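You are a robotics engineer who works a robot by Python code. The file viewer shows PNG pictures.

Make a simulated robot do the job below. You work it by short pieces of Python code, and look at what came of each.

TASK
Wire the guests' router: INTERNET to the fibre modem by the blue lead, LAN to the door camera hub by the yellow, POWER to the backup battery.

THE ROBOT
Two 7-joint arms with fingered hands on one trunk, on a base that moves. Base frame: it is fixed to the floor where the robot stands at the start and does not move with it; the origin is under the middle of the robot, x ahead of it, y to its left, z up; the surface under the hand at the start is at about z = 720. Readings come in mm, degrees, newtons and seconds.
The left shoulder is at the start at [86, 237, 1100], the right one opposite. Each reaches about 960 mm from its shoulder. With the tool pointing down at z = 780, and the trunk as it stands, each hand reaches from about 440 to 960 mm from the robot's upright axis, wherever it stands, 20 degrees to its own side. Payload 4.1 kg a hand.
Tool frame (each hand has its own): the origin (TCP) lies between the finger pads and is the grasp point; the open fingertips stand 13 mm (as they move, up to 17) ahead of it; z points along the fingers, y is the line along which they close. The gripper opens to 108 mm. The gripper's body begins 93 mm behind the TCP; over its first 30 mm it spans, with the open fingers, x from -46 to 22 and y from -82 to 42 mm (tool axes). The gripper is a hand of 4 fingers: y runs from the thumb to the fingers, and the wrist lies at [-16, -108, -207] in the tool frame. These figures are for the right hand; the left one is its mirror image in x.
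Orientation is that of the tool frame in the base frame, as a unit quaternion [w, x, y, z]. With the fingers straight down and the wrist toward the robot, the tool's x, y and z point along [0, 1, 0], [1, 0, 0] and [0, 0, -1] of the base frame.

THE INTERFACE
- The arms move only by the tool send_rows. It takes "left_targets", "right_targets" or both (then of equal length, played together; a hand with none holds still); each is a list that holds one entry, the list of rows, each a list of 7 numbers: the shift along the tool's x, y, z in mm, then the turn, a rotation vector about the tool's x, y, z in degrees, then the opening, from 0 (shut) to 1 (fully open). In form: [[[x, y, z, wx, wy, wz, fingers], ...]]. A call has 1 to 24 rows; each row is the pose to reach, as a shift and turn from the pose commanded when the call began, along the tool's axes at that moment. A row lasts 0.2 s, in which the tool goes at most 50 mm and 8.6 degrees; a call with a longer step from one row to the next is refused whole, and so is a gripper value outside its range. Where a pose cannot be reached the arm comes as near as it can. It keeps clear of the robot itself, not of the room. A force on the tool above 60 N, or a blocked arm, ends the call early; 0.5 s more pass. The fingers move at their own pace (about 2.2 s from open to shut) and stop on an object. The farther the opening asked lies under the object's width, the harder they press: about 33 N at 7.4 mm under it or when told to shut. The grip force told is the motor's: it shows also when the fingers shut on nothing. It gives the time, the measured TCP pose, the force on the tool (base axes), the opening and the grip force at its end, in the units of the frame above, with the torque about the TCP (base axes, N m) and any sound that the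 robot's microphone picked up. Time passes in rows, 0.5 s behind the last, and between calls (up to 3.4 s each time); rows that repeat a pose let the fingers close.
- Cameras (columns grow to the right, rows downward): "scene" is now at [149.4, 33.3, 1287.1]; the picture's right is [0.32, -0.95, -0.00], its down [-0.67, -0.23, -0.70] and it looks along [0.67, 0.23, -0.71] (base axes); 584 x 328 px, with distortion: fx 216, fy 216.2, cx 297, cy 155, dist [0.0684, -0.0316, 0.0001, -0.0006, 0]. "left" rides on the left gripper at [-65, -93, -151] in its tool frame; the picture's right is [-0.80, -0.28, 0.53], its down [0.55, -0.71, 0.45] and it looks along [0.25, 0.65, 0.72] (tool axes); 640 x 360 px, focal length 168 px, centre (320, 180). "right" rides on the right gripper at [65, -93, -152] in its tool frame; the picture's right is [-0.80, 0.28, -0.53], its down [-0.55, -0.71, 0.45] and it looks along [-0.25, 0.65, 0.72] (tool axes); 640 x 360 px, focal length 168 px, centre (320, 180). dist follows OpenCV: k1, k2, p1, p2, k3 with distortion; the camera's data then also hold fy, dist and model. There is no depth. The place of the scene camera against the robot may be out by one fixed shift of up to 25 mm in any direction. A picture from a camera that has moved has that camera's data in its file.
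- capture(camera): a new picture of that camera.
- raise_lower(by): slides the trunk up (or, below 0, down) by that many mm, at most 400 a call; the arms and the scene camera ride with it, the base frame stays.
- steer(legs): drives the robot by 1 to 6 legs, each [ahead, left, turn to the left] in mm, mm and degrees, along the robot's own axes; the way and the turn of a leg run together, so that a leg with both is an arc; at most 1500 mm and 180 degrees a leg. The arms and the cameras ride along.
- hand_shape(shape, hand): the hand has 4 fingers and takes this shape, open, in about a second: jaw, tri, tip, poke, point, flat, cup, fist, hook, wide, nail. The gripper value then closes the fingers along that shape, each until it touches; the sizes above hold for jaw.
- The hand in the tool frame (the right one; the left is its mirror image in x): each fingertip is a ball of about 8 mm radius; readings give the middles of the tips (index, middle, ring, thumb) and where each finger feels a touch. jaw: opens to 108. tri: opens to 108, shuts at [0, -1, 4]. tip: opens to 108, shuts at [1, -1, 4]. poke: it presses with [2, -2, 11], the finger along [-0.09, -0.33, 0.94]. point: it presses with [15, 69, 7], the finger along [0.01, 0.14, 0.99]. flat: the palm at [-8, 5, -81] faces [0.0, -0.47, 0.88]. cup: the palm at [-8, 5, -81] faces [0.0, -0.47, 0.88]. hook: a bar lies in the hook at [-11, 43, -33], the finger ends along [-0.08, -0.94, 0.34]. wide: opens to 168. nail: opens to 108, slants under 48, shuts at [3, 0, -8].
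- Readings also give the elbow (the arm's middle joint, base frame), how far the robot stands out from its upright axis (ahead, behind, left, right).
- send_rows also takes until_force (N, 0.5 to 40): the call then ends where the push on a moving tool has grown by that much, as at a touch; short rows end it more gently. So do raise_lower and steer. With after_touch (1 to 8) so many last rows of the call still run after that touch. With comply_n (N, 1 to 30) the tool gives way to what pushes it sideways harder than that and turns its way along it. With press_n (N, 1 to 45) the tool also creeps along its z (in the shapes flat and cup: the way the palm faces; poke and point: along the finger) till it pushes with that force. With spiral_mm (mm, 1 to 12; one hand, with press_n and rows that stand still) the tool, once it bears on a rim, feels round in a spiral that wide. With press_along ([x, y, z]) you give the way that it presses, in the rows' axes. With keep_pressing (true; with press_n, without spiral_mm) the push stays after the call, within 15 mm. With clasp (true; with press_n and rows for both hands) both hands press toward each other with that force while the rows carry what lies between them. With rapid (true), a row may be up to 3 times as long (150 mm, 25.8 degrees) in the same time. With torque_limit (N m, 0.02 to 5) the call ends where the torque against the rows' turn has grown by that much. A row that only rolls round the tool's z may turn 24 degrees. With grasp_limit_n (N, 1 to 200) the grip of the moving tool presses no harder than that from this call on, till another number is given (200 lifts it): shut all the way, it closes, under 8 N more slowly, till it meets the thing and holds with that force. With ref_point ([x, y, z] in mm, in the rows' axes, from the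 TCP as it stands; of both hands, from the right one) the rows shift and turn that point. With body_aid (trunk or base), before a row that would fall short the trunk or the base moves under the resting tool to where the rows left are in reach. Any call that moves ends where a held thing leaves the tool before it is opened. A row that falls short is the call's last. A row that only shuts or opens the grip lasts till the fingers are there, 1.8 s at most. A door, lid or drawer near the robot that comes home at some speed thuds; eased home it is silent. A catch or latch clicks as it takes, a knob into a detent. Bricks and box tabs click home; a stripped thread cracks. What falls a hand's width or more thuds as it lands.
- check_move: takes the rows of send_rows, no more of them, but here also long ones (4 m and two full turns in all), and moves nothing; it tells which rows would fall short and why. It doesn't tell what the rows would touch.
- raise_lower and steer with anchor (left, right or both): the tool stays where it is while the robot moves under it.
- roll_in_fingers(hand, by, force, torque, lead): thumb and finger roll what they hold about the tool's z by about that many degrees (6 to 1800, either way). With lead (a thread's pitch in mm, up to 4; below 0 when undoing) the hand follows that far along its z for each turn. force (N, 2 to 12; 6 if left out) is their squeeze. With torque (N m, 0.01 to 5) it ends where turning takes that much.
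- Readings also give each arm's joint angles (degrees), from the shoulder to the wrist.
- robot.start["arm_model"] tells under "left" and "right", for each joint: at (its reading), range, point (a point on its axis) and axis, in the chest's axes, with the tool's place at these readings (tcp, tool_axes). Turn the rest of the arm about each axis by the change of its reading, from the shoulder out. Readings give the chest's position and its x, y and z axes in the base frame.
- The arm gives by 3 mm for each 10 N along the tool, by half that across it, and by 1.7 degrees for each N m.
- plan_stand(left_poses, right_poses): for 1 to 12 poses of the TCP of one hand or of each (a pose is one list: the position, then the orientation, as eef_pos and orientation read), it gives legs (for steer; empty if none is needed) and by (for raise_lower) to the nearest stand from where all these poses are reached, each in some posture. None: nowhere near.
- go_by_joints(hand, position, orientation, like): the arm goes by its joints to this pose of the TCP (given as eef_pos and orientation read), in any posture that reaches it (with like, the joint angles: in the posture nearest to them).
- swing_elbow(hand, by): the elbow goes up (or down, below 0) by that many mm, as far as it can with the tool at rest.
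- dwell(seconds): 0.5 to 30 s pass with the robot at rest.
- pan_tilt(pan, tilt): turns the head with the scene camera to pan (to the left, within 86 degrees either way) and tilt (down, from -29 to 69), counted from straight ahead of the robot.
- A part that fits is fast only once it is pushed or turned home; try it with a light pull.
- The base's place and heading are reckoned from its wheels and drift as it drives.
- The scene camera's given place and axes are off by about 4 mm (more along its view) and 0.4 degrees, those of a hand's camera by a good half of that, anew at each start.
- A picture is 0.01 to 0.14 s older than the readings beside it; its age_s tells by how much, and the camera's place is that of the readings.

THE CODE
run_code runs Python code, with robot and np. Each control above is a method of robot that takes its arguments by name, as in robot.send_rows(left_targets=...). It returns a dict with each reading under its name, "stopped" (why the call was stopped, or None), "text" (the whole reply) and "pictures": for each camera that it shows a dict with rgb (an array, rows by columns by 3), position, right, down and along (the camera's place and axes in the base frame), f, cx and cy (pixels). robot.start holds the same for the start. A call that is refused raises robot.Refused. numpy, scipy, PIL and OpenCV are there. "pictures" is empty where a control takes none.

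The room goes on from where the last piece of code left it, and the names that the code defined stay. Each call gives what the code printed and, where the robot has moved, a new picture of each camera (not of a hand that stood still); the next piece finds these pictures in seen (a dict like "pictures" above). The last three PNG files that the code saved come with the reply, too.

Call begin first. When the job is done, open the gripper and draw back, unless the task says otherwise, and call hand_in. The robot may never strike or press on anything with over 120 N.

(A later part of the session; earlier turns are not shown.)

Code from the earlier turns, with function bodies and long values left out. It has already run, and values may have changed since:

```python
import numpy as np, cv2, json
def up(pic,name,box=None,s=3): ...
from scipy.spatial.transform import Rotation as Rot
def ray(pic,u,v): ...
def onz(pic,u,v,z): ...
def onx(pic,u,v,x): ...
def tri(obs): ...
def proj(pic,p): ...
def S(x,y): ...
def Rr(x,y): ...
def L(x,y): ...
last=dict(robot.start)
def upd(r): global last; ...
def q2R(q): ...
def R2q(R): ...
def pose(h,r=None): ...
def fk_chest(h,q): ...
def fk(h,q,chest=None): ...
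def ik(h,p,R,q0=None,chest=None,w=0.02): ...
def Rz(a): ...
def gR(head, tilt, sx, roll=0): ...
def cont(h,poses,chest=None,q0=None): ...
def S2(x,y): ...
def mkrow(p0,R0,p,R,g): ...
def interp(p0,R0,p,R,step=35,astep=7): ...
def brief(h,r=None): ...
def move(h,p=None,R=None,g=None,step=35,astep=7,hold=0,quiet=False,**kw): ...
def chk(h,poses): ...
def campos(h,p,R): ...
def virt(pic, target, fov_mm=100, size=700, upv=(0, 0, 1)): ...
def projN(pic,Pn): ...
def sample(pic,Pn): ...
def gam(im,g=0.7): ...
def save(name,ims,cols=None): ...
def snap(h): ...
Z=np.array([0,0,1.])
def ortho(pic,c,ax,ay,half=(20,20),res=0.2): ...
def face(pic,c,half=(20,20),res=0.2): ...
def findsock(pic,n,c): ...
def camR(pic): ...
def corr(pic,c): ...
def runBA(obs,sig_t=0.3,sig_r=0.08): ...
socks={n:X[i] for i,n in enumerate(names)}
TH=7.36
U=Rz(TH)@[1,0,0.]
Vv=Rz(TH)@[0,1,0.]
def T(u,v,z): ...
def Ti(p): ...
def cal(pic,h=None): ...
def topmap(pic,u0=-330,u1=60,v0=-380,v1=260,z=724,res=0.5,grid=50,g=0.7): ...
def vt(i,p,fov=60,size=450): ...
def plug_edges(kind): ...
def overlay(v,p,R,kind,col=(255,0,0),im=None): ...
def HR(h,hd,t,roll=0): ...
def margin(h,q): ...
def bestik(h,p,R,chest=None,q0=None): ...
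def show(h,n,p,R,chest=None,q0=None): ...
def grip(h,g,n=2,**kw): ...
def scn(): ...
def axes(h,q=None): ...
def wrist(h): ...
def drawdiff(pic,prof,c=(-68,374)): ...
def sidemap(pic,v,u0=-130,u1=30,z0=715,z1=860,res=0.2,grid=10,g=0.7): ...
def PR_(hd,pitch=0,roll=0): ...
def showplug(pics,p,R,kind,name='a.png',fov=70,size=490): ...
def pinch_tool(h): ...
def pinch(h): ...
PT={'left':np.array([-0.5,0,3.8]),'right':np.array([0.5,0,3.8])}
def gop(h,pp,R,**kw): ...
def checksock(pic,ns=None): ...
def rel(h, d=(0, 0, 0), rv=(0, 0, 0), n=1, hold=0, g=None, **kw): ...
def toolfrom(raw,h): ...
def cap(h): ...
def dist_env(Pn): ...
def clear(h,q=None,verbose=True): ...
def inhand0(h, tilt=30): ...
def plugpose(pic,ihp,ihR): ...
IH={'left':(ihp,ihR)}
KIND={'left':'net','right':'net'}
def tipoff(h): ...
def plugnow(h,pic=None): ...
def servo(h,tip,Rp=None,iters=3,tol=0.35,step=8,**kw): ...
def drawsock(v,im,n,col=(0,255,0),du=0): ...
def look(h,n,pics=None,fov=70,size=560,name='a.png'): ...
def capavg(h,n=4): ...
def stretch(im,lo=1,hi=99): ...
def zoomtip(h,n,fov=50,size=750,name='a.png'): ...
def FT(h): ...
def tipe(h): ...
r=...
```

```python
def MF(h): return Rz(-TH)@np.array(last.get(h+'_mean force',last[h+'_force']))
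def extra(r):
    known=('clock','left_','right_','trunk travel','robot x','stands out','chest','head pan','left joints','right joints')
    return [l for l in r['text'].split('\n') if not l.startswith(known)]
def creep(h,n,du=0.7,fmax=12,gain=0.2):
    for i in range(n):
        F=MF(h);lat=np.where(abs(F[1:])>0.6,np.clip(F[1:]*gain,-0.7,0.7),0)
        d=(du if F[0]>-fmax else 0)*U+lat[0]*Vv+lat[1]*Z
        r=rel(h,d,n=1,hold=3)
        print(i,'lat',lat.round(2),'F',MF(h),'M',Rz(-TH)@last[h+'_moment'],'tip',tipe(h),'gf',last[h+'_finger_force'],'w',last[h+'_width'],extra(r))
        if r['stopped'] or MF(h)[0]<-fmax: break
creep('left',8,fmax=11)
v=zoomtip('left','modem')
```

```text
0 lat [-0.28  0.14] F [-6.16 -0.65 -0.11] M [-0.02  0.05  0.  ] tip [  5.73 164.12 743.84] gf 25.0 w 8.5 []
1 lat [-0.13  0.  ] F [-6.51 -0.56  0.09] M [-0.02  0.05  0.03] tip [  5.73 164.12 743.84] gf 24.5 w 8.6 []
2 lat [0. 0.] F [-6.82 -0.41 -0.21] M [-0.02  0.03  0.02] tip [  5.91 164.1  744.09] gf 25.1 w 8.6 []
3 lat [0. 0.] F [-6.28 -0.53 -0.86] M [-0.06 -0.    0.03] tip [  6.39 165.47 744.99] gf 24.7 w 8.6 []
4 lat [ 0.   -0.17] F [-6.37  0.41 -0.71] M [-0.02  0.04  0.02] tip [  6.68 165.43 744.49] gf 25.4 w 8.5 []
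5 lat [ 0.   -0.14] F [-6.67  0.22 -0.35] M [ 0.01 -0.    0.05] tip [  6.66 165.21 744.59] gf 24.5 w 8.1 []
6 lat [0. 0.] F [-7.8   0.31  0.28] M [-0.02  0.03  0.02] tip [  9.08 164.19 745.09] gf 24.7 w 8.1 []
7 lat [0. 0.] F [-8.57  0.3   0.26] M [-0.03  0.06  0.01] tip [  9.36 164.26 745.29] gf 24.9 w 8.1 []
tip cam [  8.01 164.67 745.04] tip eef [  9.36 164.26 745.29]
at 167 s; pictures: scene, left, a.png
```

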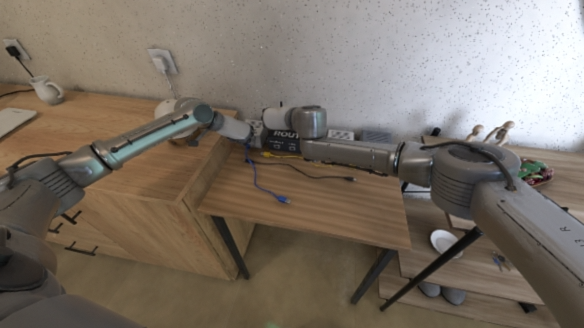

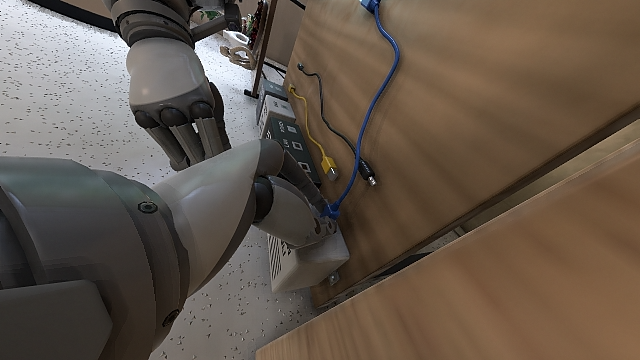

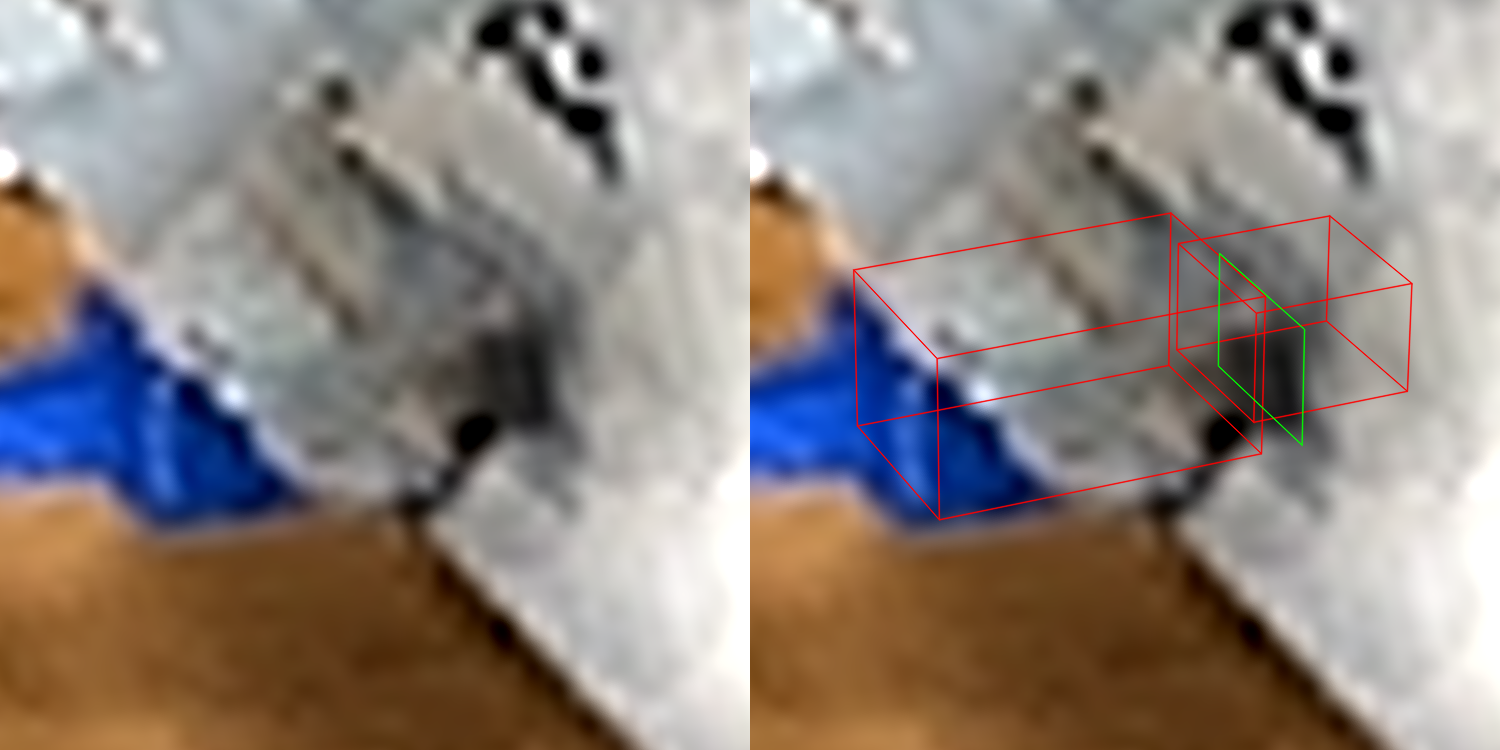

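```python
creep('left',12,fmax=15)
v=zoomtip('left','modem')
```

```text
0 lat [0. 0.] F [-9.45  0.4  -0.32] M [-0.    0.04  0.05] tip [  9.35 164.16 745.29] gf 25.1 w 8.1 []
1 lat [0. 0.] F [-11.14   0.65  -0.17] M [-0.02  0.08  0.05] tip [  8.9  163.79 745.69] gf 24.5 w 8.1 []
2 lat [0.13 0.  ] F [-12.2    0.52  -0.44] M [-0.06  0.04  0.05] tip [  9.1  163.76 745.69] gf 25.5 w 8.1 []
3 lat [0. 0.] F [-14.38   0.    -0.46] M [-0.01  0.09  0.04] tip [  9.7  164.49 745.59] gf 25.2 w 8.4 []
4 lat [0. 0.] F [-14.27   0.4   -0.45] M [-0.08  0.05  0.02] tip [  9.7  164.49 745.59] gf 24.7 w 8.4 []
5 lat [0. 0.] F [-15.19   0.07  -0.16] M [-0.07  0.07  0.02] tip [ 10.1  164.54 745.59] gf 25.1 w 8.4 []
tip cam [  9.68 165.14 744.98] tip eef [ 10.1  164.54 745.59]
at 172 s; pictures: scene, a.png
```

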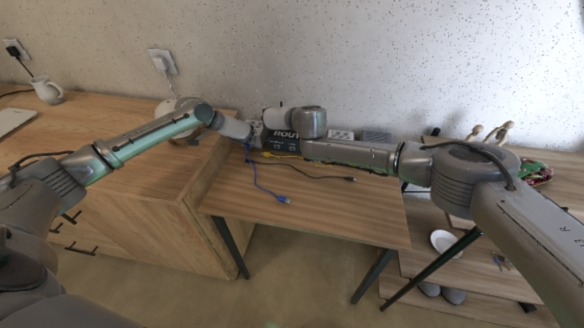

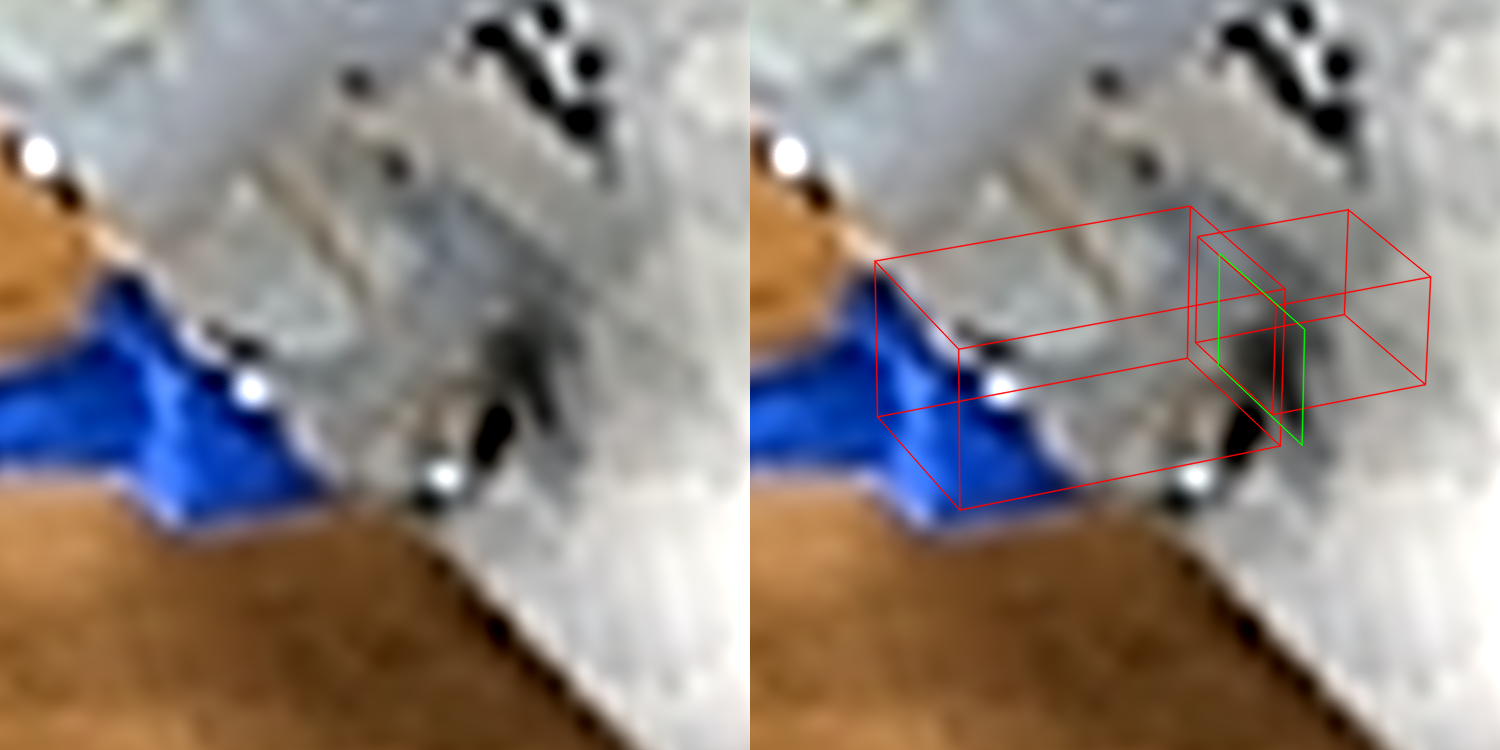

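```python
creep('left',8,fmax=21)
v=zoomtip('left','modem')
```

```text
0 lat [0. 0.] F [-16.73   0.79  -0.38] M [-0.02  0.06  0.03] tip [ 11.48 165.28 746.17] gf 25.7 w 8.4 []
1 lat [0.16 0.  ] F [-16.39   0.58  -0.38] M [-0.04  0.03  0.02] tip [ 11.48 165.28 746.17] gf 24.3 w 8.4 []
2 lat [0. 0.] F [-11.29   0.59  -0.76] M [0.   0.08 0.03] tip [ 15.59 164.91 745.39] gf 24.8 w 8.0 ['heard: snap']
3 lat [ 0.   -0.15] F [-12.87  -0.4   -1.06] M [-0.06  0.09  0.04] tip [ 15.67 164.9  745.34] gf 25.3 w 8.0 []
4 lat [ 0.   -0.21] F [-16.01  -0.06  -1.01] M [-0.03  0.08  0.05] tip [ 15.77 164.94 745.28] gf 25.0 w 8.0 []
5 lat [ 0.  -0.2] F [-16.23   0.17  -0.78] M [-0.    0.13  0.09] tip [ 15.77 164.94 745.28] gf 25.5 w 8.0 []
6 lat [ 0.   -0.16] F [-17.83   0.44  -0.7 ] M [-0.02  0.12  0.06] tip [ 14.42 165.52 745.03] gf 25.2 w 7.9 []
7 lat [ 0.   -0.14] F [-19.49   1.89  -0.25] M [0.01 0.08 0.07] tip [ 14.42 165.56 745.03] gf 24.8 w 8.0 []
tip cam [ 13.91 166.7  744.95] tip eef [ 14.42 165.56 745.03]
at 180 s; pictures: scene, left, a.png
```

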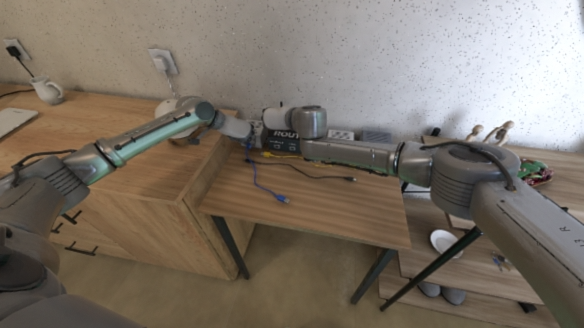

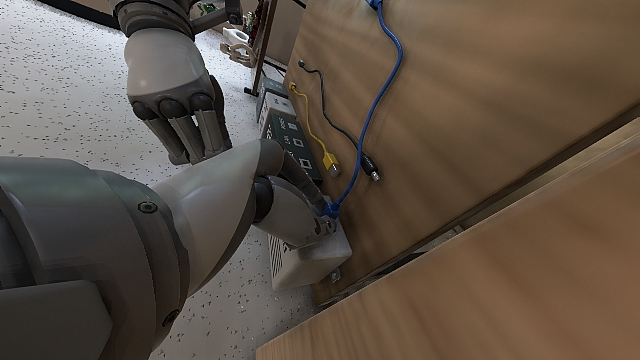

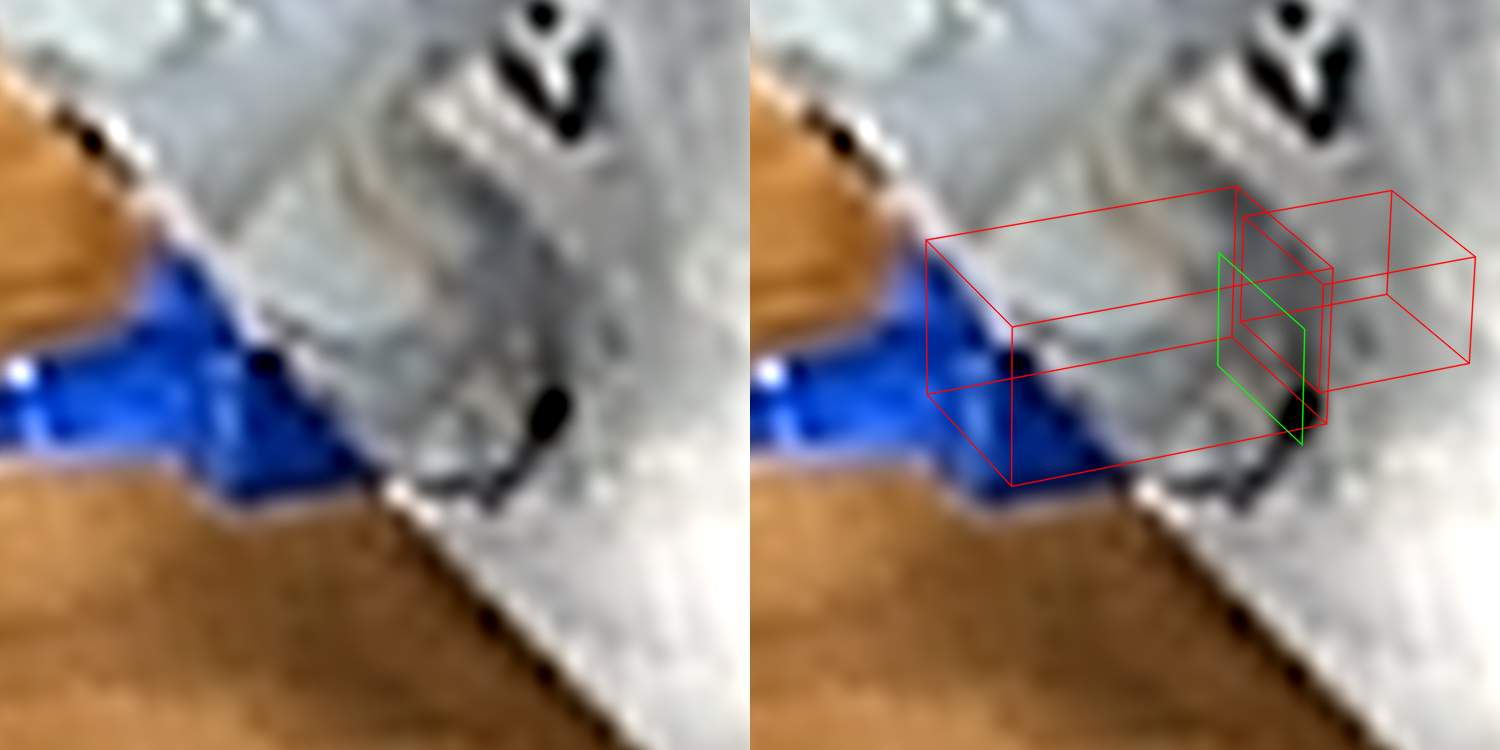

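```python
def unload(h,target=0,n=6):
    for i in range(n):
        F=MF(h)
        if abs(F[0]-target)<0.8 and np.abs(F[1:]).max()<1: break
        d=np.clip((F[0]-target)*0.3,-3,3)*U+np.clip(F[1]*.15,-.7,.7)*Vv+np.clip(F[2]*.15,-.7,.7)*Z
        r=rel(h,d,n=2,hold=3);print('  F',MF(h),'tip',tipe(h),extra(r))
unload('left',0);unload('left',3.5);unload('left',0)
grip('left',0.16,n=2);brief('left')
grip('left',0.3,n=2);brief('left')
rel('left',-15*U+25*Z,n=6,until_force=4);brief('left');clear('left')
rel('left',-45*U+30*Z-15*Vv,n=6);brief('left');clear('left')
pr=capavg('right');pl=capavg('left')
pp=socks['modem']-11.5*U
showplug([pl,pr],pp,PR_(0),'net',size=560)
```

```text
F [-15.17   2.51   1.17] tip [ 14.34 165.34 745.14] []
  F [-6.23  1.37  0.47] tip [ 14.19 165.37 745.1 ] []
  F [-1.62 -1.02 -1.83] tip [ 13.82 166.35 744.09] []
  F [ 1.29 -1.84 -1.86] tip [ 13.52 166.39 744.09] []
  F [-0.42 -0.48  0.26] tip [ 13.16 164.45 743.5 ] []
  F [ 1.61 -1.39 -1.72] tip [ 12.19 164.67 744.7 ] []
  F [ 2.39  0.57 -1.33] tip [ 12.13 164.28 744.7 ] []
  F [ 2.95  0.07 -1.24] tip [ 12.05 164.39 744.7 ] []
  F [ 2.95 -0.18 -1.38] tip [ 12.05 164.39 744.7 ] []
  F [ 3.89 -0.21  0.3 ] tip [ 11.94 164.36 744.35] []
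  F [ 1.16 -0.95 -0.45] tip [ 11.94 164.36 744.55] []
  F [-0.2 -1.3 -0.7] tip [ 11.86 164.57 744.55] []
  F [ 0.74 -0.68 -1.1 ] tip [ 11.95 164.46 744.65] []
  F [-0.31 -1.3   0.7 ] tip [ 11.89 164.77 744.55] []
  F [-0.04 -0.97  0.78] tip [ 11.89 164.77 744.45] []
left pos [669.4, 395.3, 751.2] F [1.3, -1.1, 0.2] M [0.0, -0.01, -0.02] w 15.9 gf 0.1 q [25, 60, -26, 96, 86, -51, -74] elb [228, 553, 965] stop=None ["left joints allow a turn about the tool's z of: [110.0, -120.0]"]
left pos [669.4, 395.5, 751.2] F [0.3, 0.3, 0.3] M [0.0, -0.02, 0.04] w 35.8 gf 0.1 q [25, 60, -26, 96, 86, -51, -74] elb [228, 553, 965] stop=None ["left joints allow a turn about the tool's z of: [110.0, -120.0]"]
left pos [655.1, 394.3, 776.5] F [0.3, 0.2, 0.2] M [0.01, 0.01, -0.01] w 32.5 gf 0.1 q [24, 63, -25, 102, 86, -51, -70] elb [212, 565, 975] stop=None ["left joints allow a turn about the tool's z of: [210.0, -130.0]"]
   clear left [('diff', (37, 0)), ('cab', (55, 2)), ('table', (137, 2))]
left pos [611.4, 371.3, 805.7] F [0.8, 0.9, 0.3] M [0.01, -0.02, -0.01] w 32.5 gf 0.0 q [18, 68, -22, 114, 82, -50, -61] elb [184, 580, 994] stop=None ["left joints allow a turn about the tool's z of: [210.0, -130.0]"]
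   clear left [('cab', (86, 2)), ('diff', (86, 0)), ('table', (165, 2))]
code8:22: RuntimeWarning: invalid value encountered in power
  def gam(im,g=0.7): return (255*(im/255.)**g).astype(np.uint8)
code8:22: RuntimeWarning: invalid value encountered in cast
  def gam(im,g=0.7): return (255*(im/255.)**g).astype(np.uint8)
at 210 s; pictures: scene, left, a.png
```

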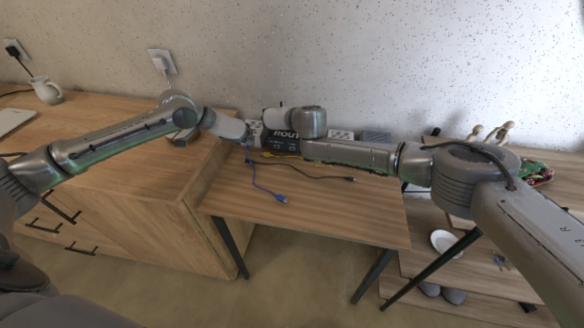

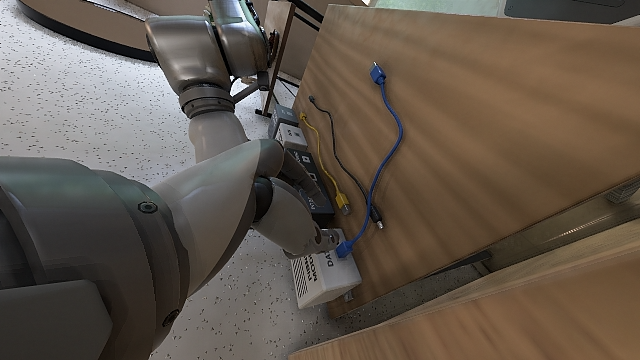

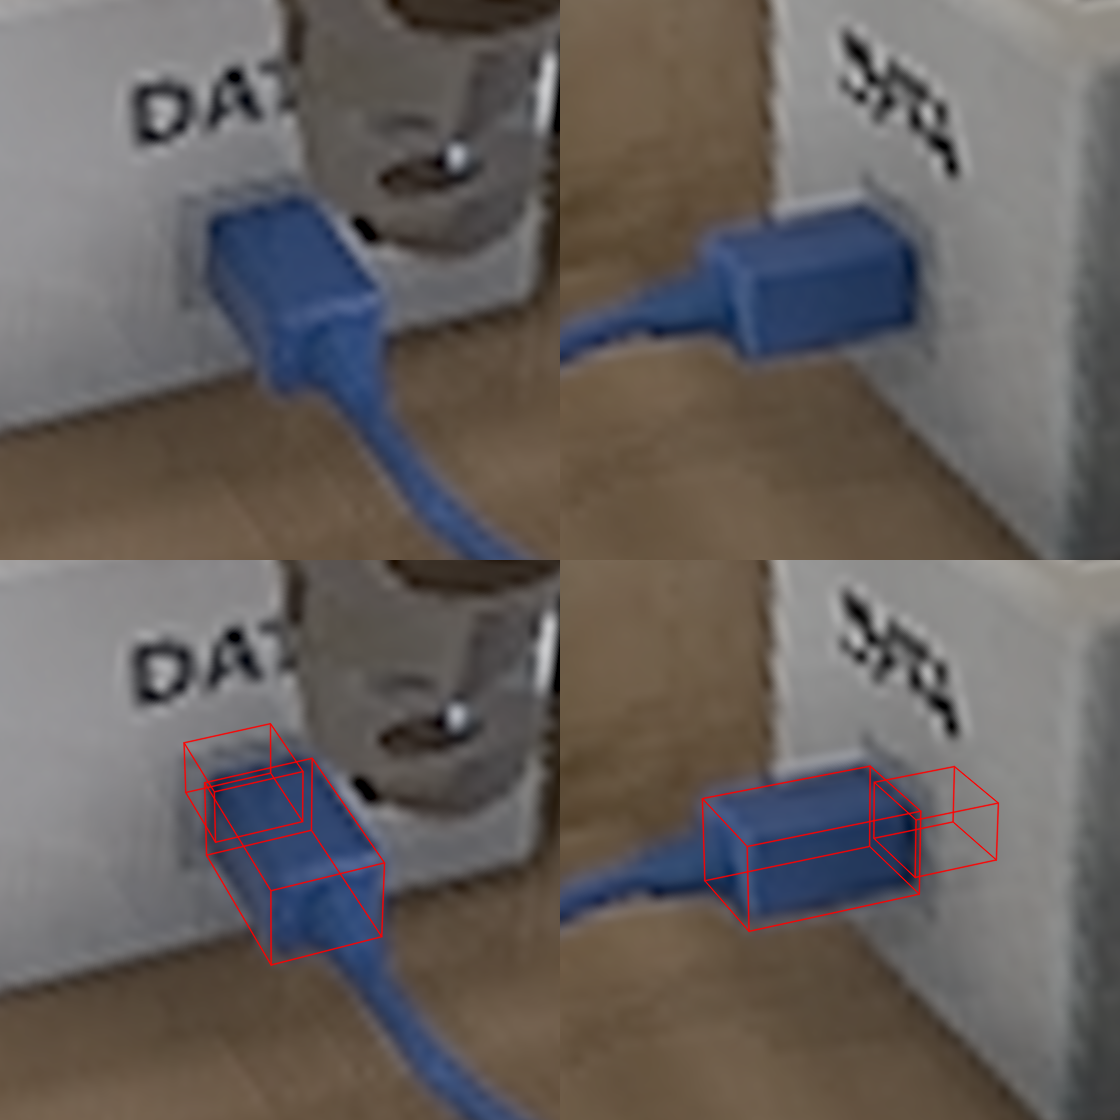

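```python
def gam(im,g=0.7): return (255*np.clip(im/255.,0,1)**g).astype(np.uint8)
move('left',T(-110,170,900),HR('left',20,30));clear('left')
move('right',T(-50,-80,880),HR('right',-20,40));clear('right')
pr=cap('right');pl=cap('left')
save('a.png',topmap(pr));save('b.png',topmap(pl))
```

```text
left pos [573.8, 388.1, 900.3] F [-0.1, -0.5, 0.5] M [0.02, 0.0, -0.01] w 32.5 gf 0.0 q [12, 76, -13, 130, 64, -53, -23] elb [145, 605, 1040] stop=None ["left joints allow a turn about the tool's z of: [200.0, -200.0]"]
   err [1.3 0.2 0.3] 0.2
   clear left [('diff', (175, 4)), ('cab', (183, 2)), ('table', (259, 2))]
right pos [662.9, 146.5, 880.5] F [0.1, 0.5, 0.0] M [0.02, -0.02, 0.03] w 35.6 gf 0.0 q [76, 24, -83, 102, 25, -58, 22] elb [465, -270, 1063] stop=None ["right joints allow a turn about the tool's z of: [120.0, -200.0]"]
   err [-1.1 -1.1  0.5] 0.1
   clear right [('post', (173, 11)), ('tray', (176, 12)), ('shelf', (190, 11))]
at 212 s; pictures: scene, right, left, a.png, b.png
```

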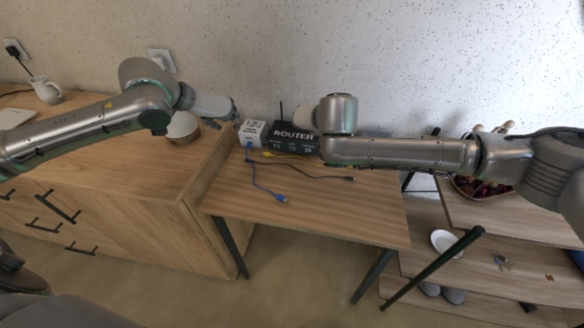

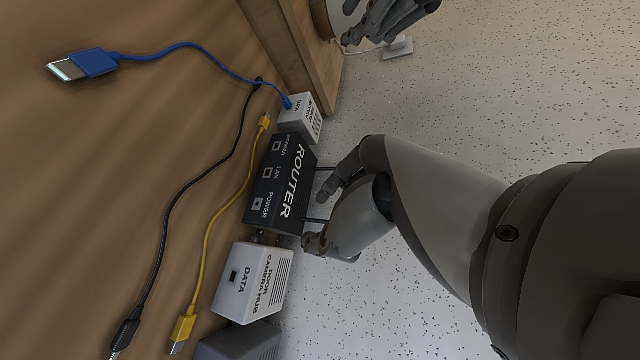

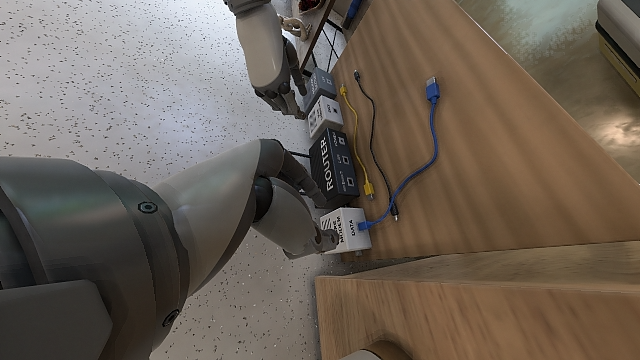

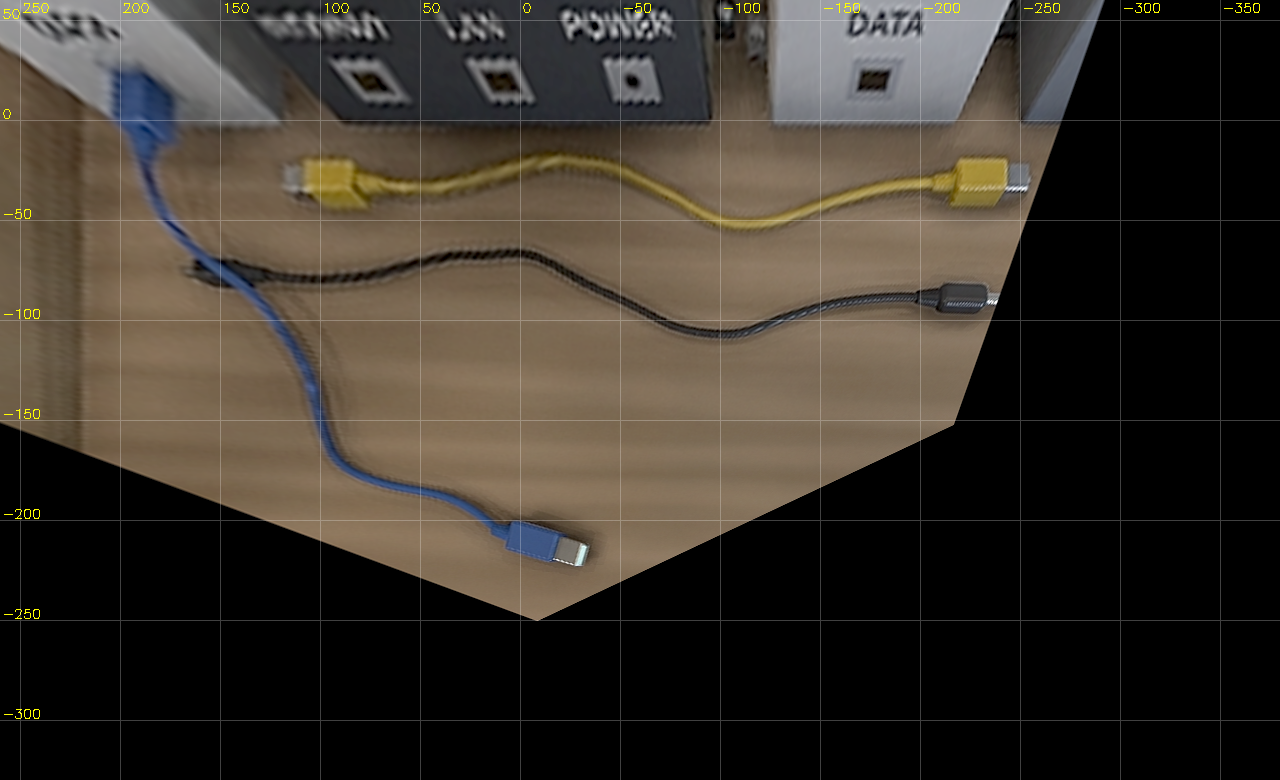

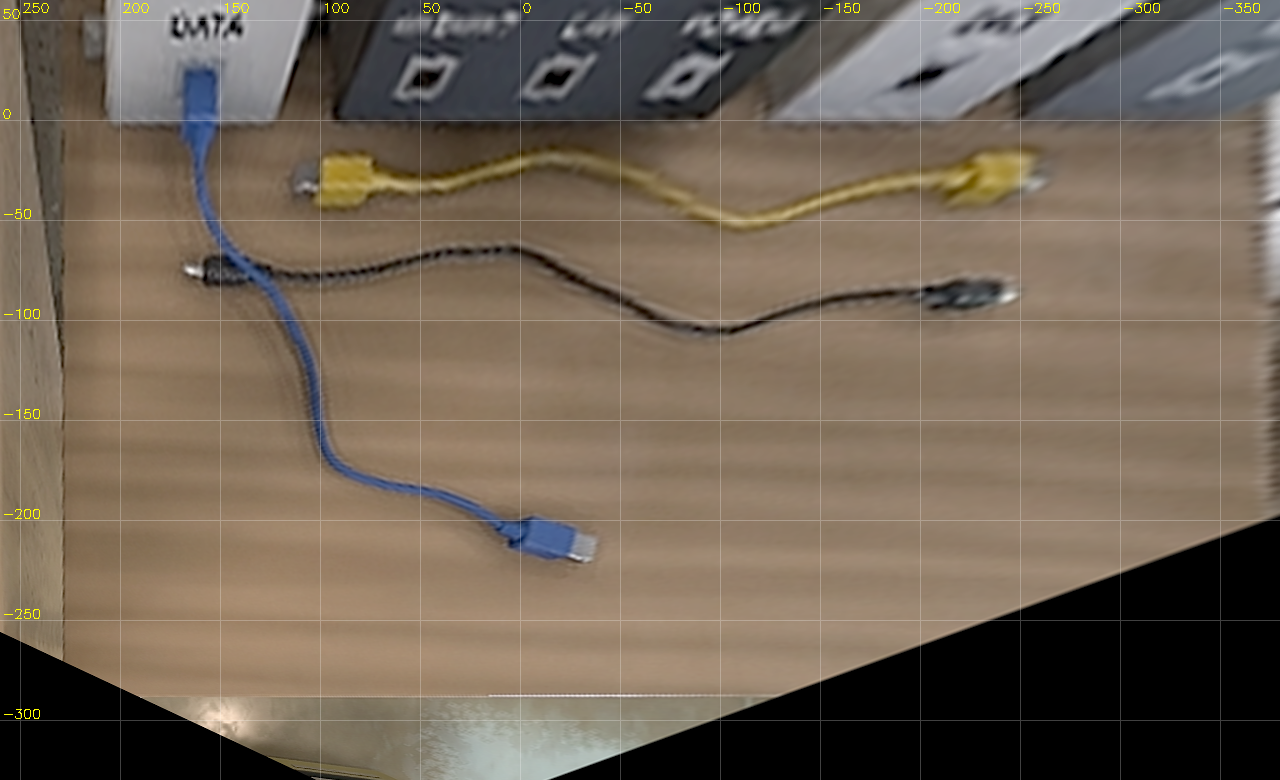

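```python
showplug([pr,pl],T(-210,-7.5,726.5),PR_(-104),'net')
show('right','blu2',T(-210,-7,733),HR('right',-104,30))
chk('right',[(T(-150,-30,840),HR('right',-60,30)),(T(-210,-7,790),HR('right',-104,30)),(T(-210,-7,733),HR('right',-104,30))])
```

```text
right blu2 [  94.  -17. -108.   72.   71.  -95.  109.] err 0.0 0.0 marg 6 elb [-338. -191. 1087.] wr [-293.  106.  920.]
every row is in reach
right fingertips at the last pose, as now bent (base frame): [[522.0, 196.0, 729.0], [495.0, 219.0, 782.0], [490.0, 209.0, 799.0], [470.0, 201.0, 732.0]]
at 212 s; pictures: scene, a.png
```

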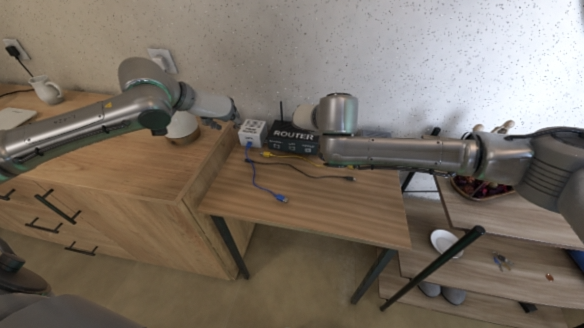

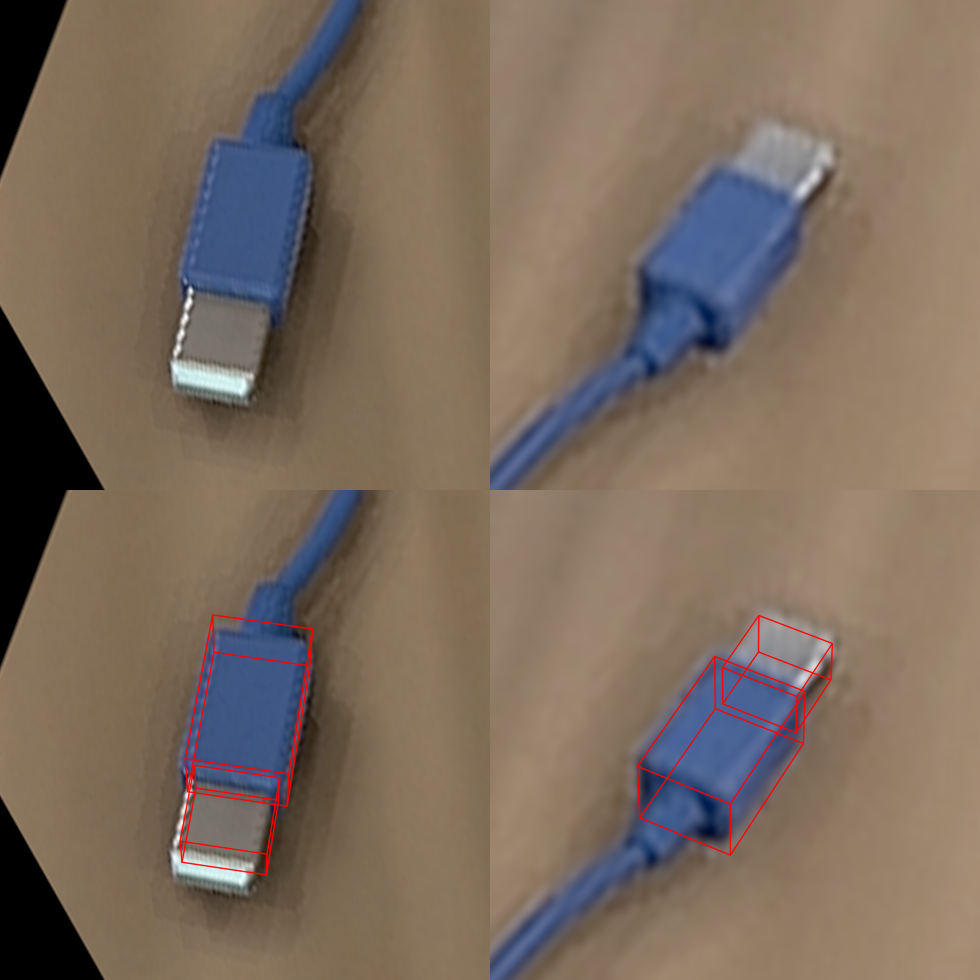

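```python
move('left',T(-70,230,990),HR('left',10,30));clear('left')
move('right',T(-150,-30,840),HR('right',-60,30),g=0.33);clear('right')
gop('right',T(-210.5,-9,790),HR('right',-105,30),astep=5);clear('right')
gop('right',T(-210.5,-9,755),HR('right',-105,30),step=12,hold=1);clear('right')
pr=cap('right');pl=cap('left');print(last['right_fingertips'],Ti(pinch('right')))
showplug([pr,pl],T(-210.5,-9,726.5),PR_(-105),'net')
```

```text
left pos [603.7, 451.9, 989.8] F [-0.3, -0.1, 0.0] M [0.02, 0.01, 0.03] w 32.5 gf 0.1 q [20, 85, -5, 115, 98, -58, -52] elb [156, 616, 1108] stop=None ["left joints allow a turn about the tool's z of: [160.0, -220.0]"]
   err [-0.8 -0.6 -0.2] 0.4
   clear left [('diff', (195, 2)), ('wall', (222, 4)), ('cab', (269, 2))]
right pos [559.3, 185.5, 841.4] F [0.1, -0.3, -0.4] M [0.02, -0.04, 0.01] w 34.4 gf 0.1 q [71, 3, -80, 97, 22, -99, 55] elb [434, -150, 993] stop=None ["right joints allow a turn about the tool's z of: [80.0, -130.0]"]
   err [0.9 1.1 1.4] 0.3
   clear right [('post', (155, 3)), ('shelf', (170, 3)), ('tray', (170, 3))]
right pos [494.9, 198.5, 791.7] F [0.1, -0.1, -0.1] M [0.03, -0.01, -0.01] w 34.4 gf 0.1 q [85, -12, -92, 78, 56, -113, 104] elb [408, -35, 1056] stop=None ["right joints allow a turn about the tool's z of: [20.0, -150.0]"]
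   err [-1.  -0.4 -1.8] 0.3
   clear right [('cab', (120, 2)), ('table', (151, 2)), ('diff', (228, 2))]
right pos [497.7, 199.3, 758.7] F [-0.1, 0.1, 0.1] M [0.01, -0.01, -0.03] w 34.4 gf 0.0 q [85, -14, -97, 74, 59, -108, 105] elb [402, -29, 1056] stop=None ["right joints allow a turn about the tool's z of: [10.0, -140.0]"]
   err [1.8 0.4 0.2] 0.2
   clear right [('cab', (100, 2)), ('table', (117, 2)), ('diff', (226, 2))]
[[-0.6, 25.9, 4.8], [-9.0, -3.7, -52.1], [-27.2, -7.7, -60.0], [-2.2, -26.1, 2.6]] [-209.2   -10.39  756.2 ]
at 219 s; pictures: scene, right, left, a.png
```

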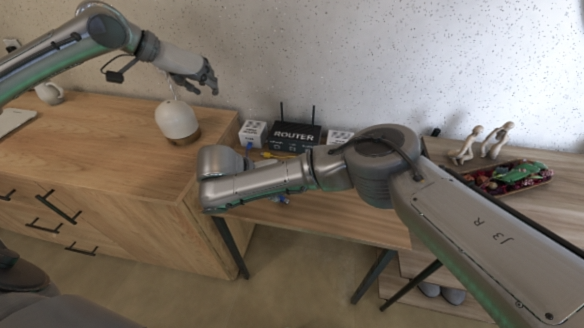

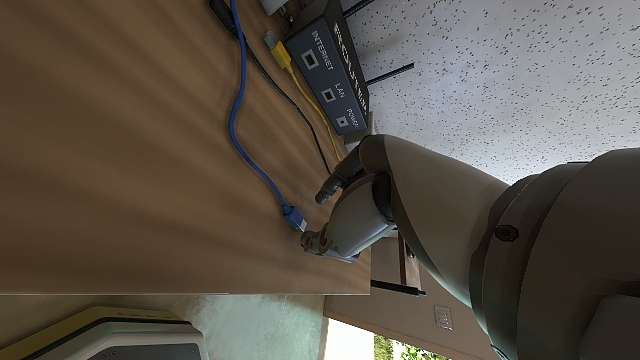

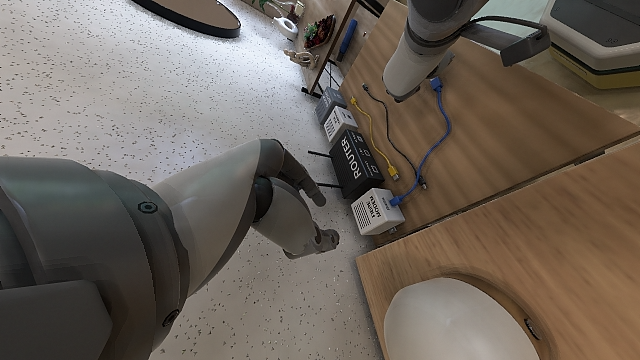

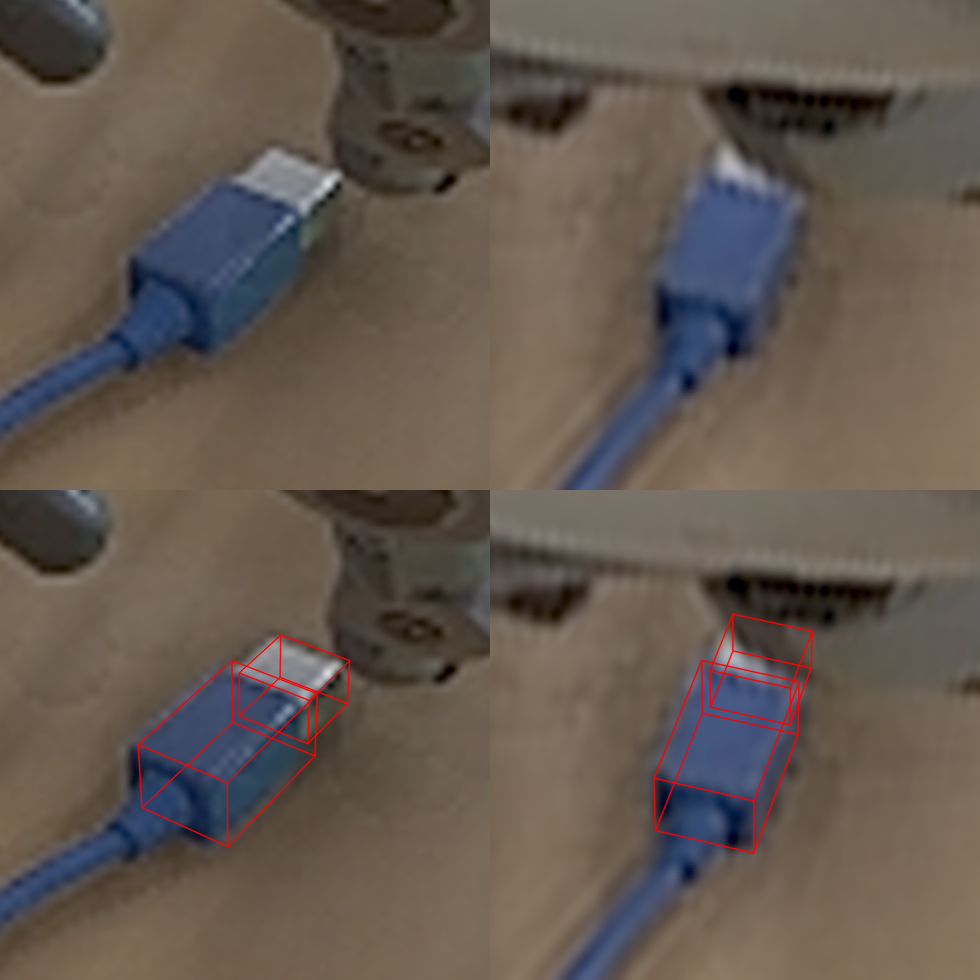

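```python
KF={}
def meas(h):
    pic=cap(h);pe,Re=pose(h)
    return (pic['tcp']+pe)/2,Rot.from_matrix([pic['Rt'],Re]).mean(weights=[2,1]).as_matrix()
def kreset(h):
    p,R=meas(h);KF[h]=[p,R,1.0]
def kgo(h,p,R,step=8,**kw):
    # go to tool pose p,R using the averaged estimate of the pose
    pe,Re,n0=KF[h];d=np.array(p)-pe;rv=np.degrees(Rot.from_matrix(R@Re.T).as_rotvec())
    n=int(min(22,max(1,np.ceil(np.linalg.norm(d)/step),np.ceil(np.linalg.norm(rv)/4))))
    r=rel(h,d,rv,n=n,hold=2,**kw)
    if r['stopped']: print(r['stopped']);kreset(h);return r
    pm,Rm=meas(h)
    if np.linalg.norm(d)>40 or np.linalg.norm(rv)>10: n0=min(n0,0.7)
    k=1/(n0+1)
    KF[h]=[np.array(p)+k*(pm-p),Rot.from_matrix([R,Rm]).mean(weights=[1-k,k]).as_matrix(),min(n0+1,4)]
    print('   meas-target',Rz(-TH)@(pm-p),'ang',round(np.degrees(Rot.from_matrix(Rm@R.T).magnitude()),2))
    return r
def kpinch(h,pp,R,**kw): return kgo(h,np.array(pp)-R@PT[h],R,**kw)
def descend(h,u,v,hd,tilt=30,z0=733):
    R=HR(h,hd,tilt);kreset(h)
    for z in(745,738,z0): 
        r=kpinch(h,T(u,v,z),R,until_force=3)
        if r['stopped']: return
    rel(h,-7*Z,n=14,hold=1,until_force=1.8);brief(h)
    p,R=meas(h);print('pinch',Ti(p+R@PT[h]))
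descend('right',-210,-7.5,-105)
pr=cap('right');pl=cap('left');print(last['right_fingertips'],Ti(pinch('right')))
showplug([pr,pl],T(-210,-8,726.5),PR_(-105),'net')
```

```text
meas-target [ 0.7   0.34 -0.78] ang 0.53
   meas-target [ 0.02 -1.06  0.49] ang 0.17
   meas-target [0.42 0.41 0.63] ang 0.15
right pos [497.4, 200.9, 734.6] F [0.4, 0.0, 0.2] M [0.03, -0.01, 0.03] w 34.9 gf 0.1 q [83, -16, -100, 71, 57, -106, 105] elb [395, -22, 1038] stop=stopped in row 9 (right hand): the force on the tool changed by as much as was asked; the commanded pose now lies on the row's line, as far along as the tool got ["right joints allow a turn about the tool's z of: [10.0, -140.0]", "stopped in row 9 (right hand): the force on the tool changed by as much as was asked; the commanded pose now lies on the row's line, as far along as the tool got"]
pinch [-209.56   -7.39  730.55]
[[-0.8, 24.2, 5.0], [-9.0, -3.7, -52.1], [-27.2, -7.7, -60.0], [-2.2, -26.1, 2.6]] [-210.17   -8.67  732.06]
at 224 s; pictures: scene, right, a.png
```

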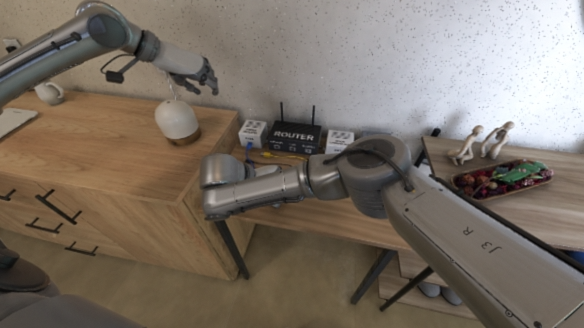

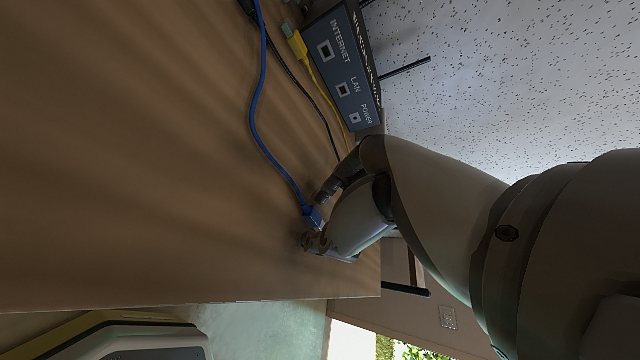

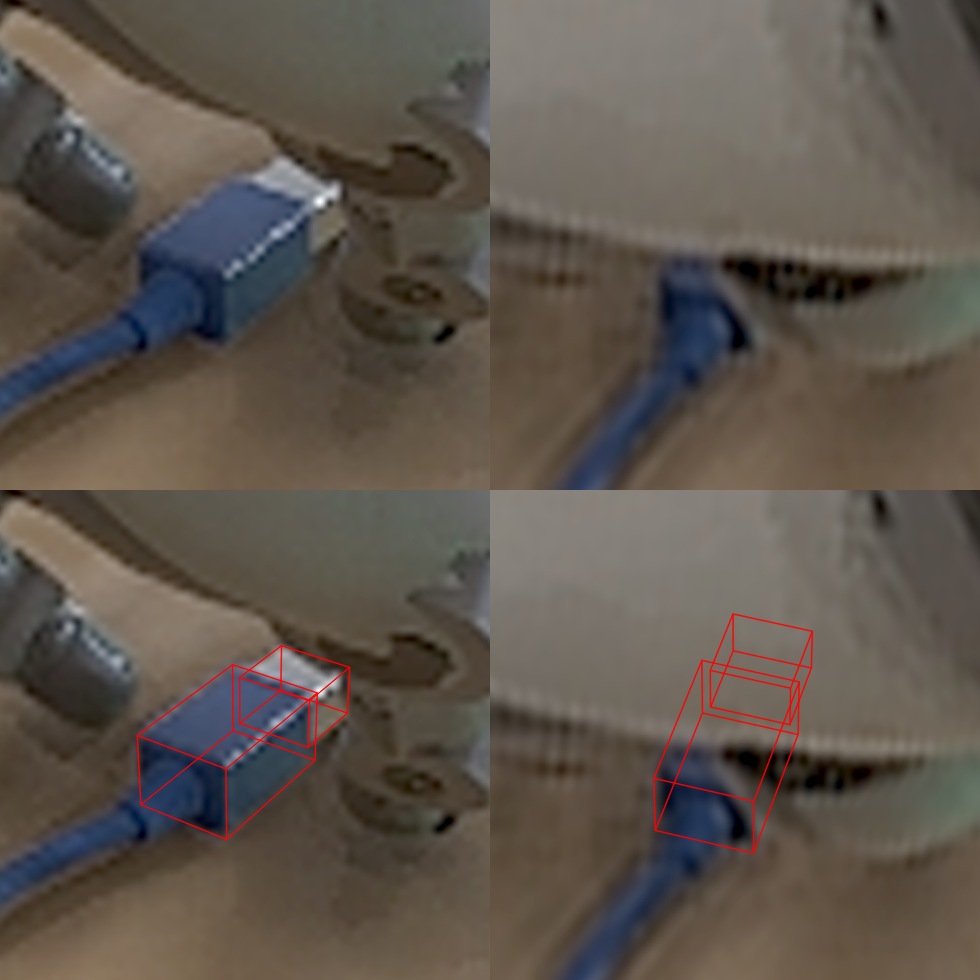

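```python
rel('right',-0.7*Z,n=1,hold=2);print(MF('right'))
r=grip('right',0.2,n=2);brief('right')
r=grip('right',0.0,n=3,grasp_limit_n=28);brief('right');print(last['right_fingertips'],Ti(pinch('right')))
rel('right',(0,0,25),n=5,hold=1);brief('right');print(last['right_fingertips'])
IH['right']=inhand0('right')
pr=cap('right');p,R,t=plugnow('right',pr);showplug([pr,cap('left')],p,R,'net')
```

```text
[-0.61 -0.51  2.67]
right pos [494.9, 200.5, 732.0] F [0.6, 0.0, 1.6] M [0.01, 0.03, 0.04] w 19.9 gf 3.0 q [83, -16, -100, 70, 57, -106, 105] elb [395, -25, 1037] stop=None ['right_touch: [[2.2, 12.4, 8.5], -, -, [0.4, -8.5, 2.5]]', "right joints allow a turn about the tool's z of: [0.0, -140.0]"]
right pos [495.3, 200.4, 731.9] F [0.3, -0.1, 0.6] M [-0.02, 0.0, 0.01] w 17.4 gf 12.3 q [83, -16, -100, 70, 57, -106, 105] elb [395, -25, 1037] stop=None ['right_touch: [[0.3, 6.2, 3.4], -, -, [0.1, -8.7, 2.2]]', "right joints allow a turn about the tool's z of: [0.0, -140.0]"]
[[0.7, 11.3, 3.1], [-8.8, -1.5, -62.7], [-26.2, -4.2, -70.9], [0.0, -14.1, 2.4]] [-212.2    -6.73  729.35]
right pos [497.1, 200.2, 757.8] F [0.2, -0.1, -0.1] M [-0.01, 0.0, 0.02] w 14.3 gf 12.5 q [86, -14, -98, 74, 59, -107, 105] elb [402, -26, 1054] stop=None ['right_touch: [[2.3, 4.6, 2.6], -, -, [1.4, -10.2, 1.9]]', "right joints allow a turn about the tool's z of: [10.0, -140.0]"]
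[[2.2, 10.0, 2.5], [-8.8, -1.5, -62.7], [-26.2, -4.2, -70.9], [0.2, -12.0, 2.2]]
at 229 s; pictures: scene, right, a.png
```

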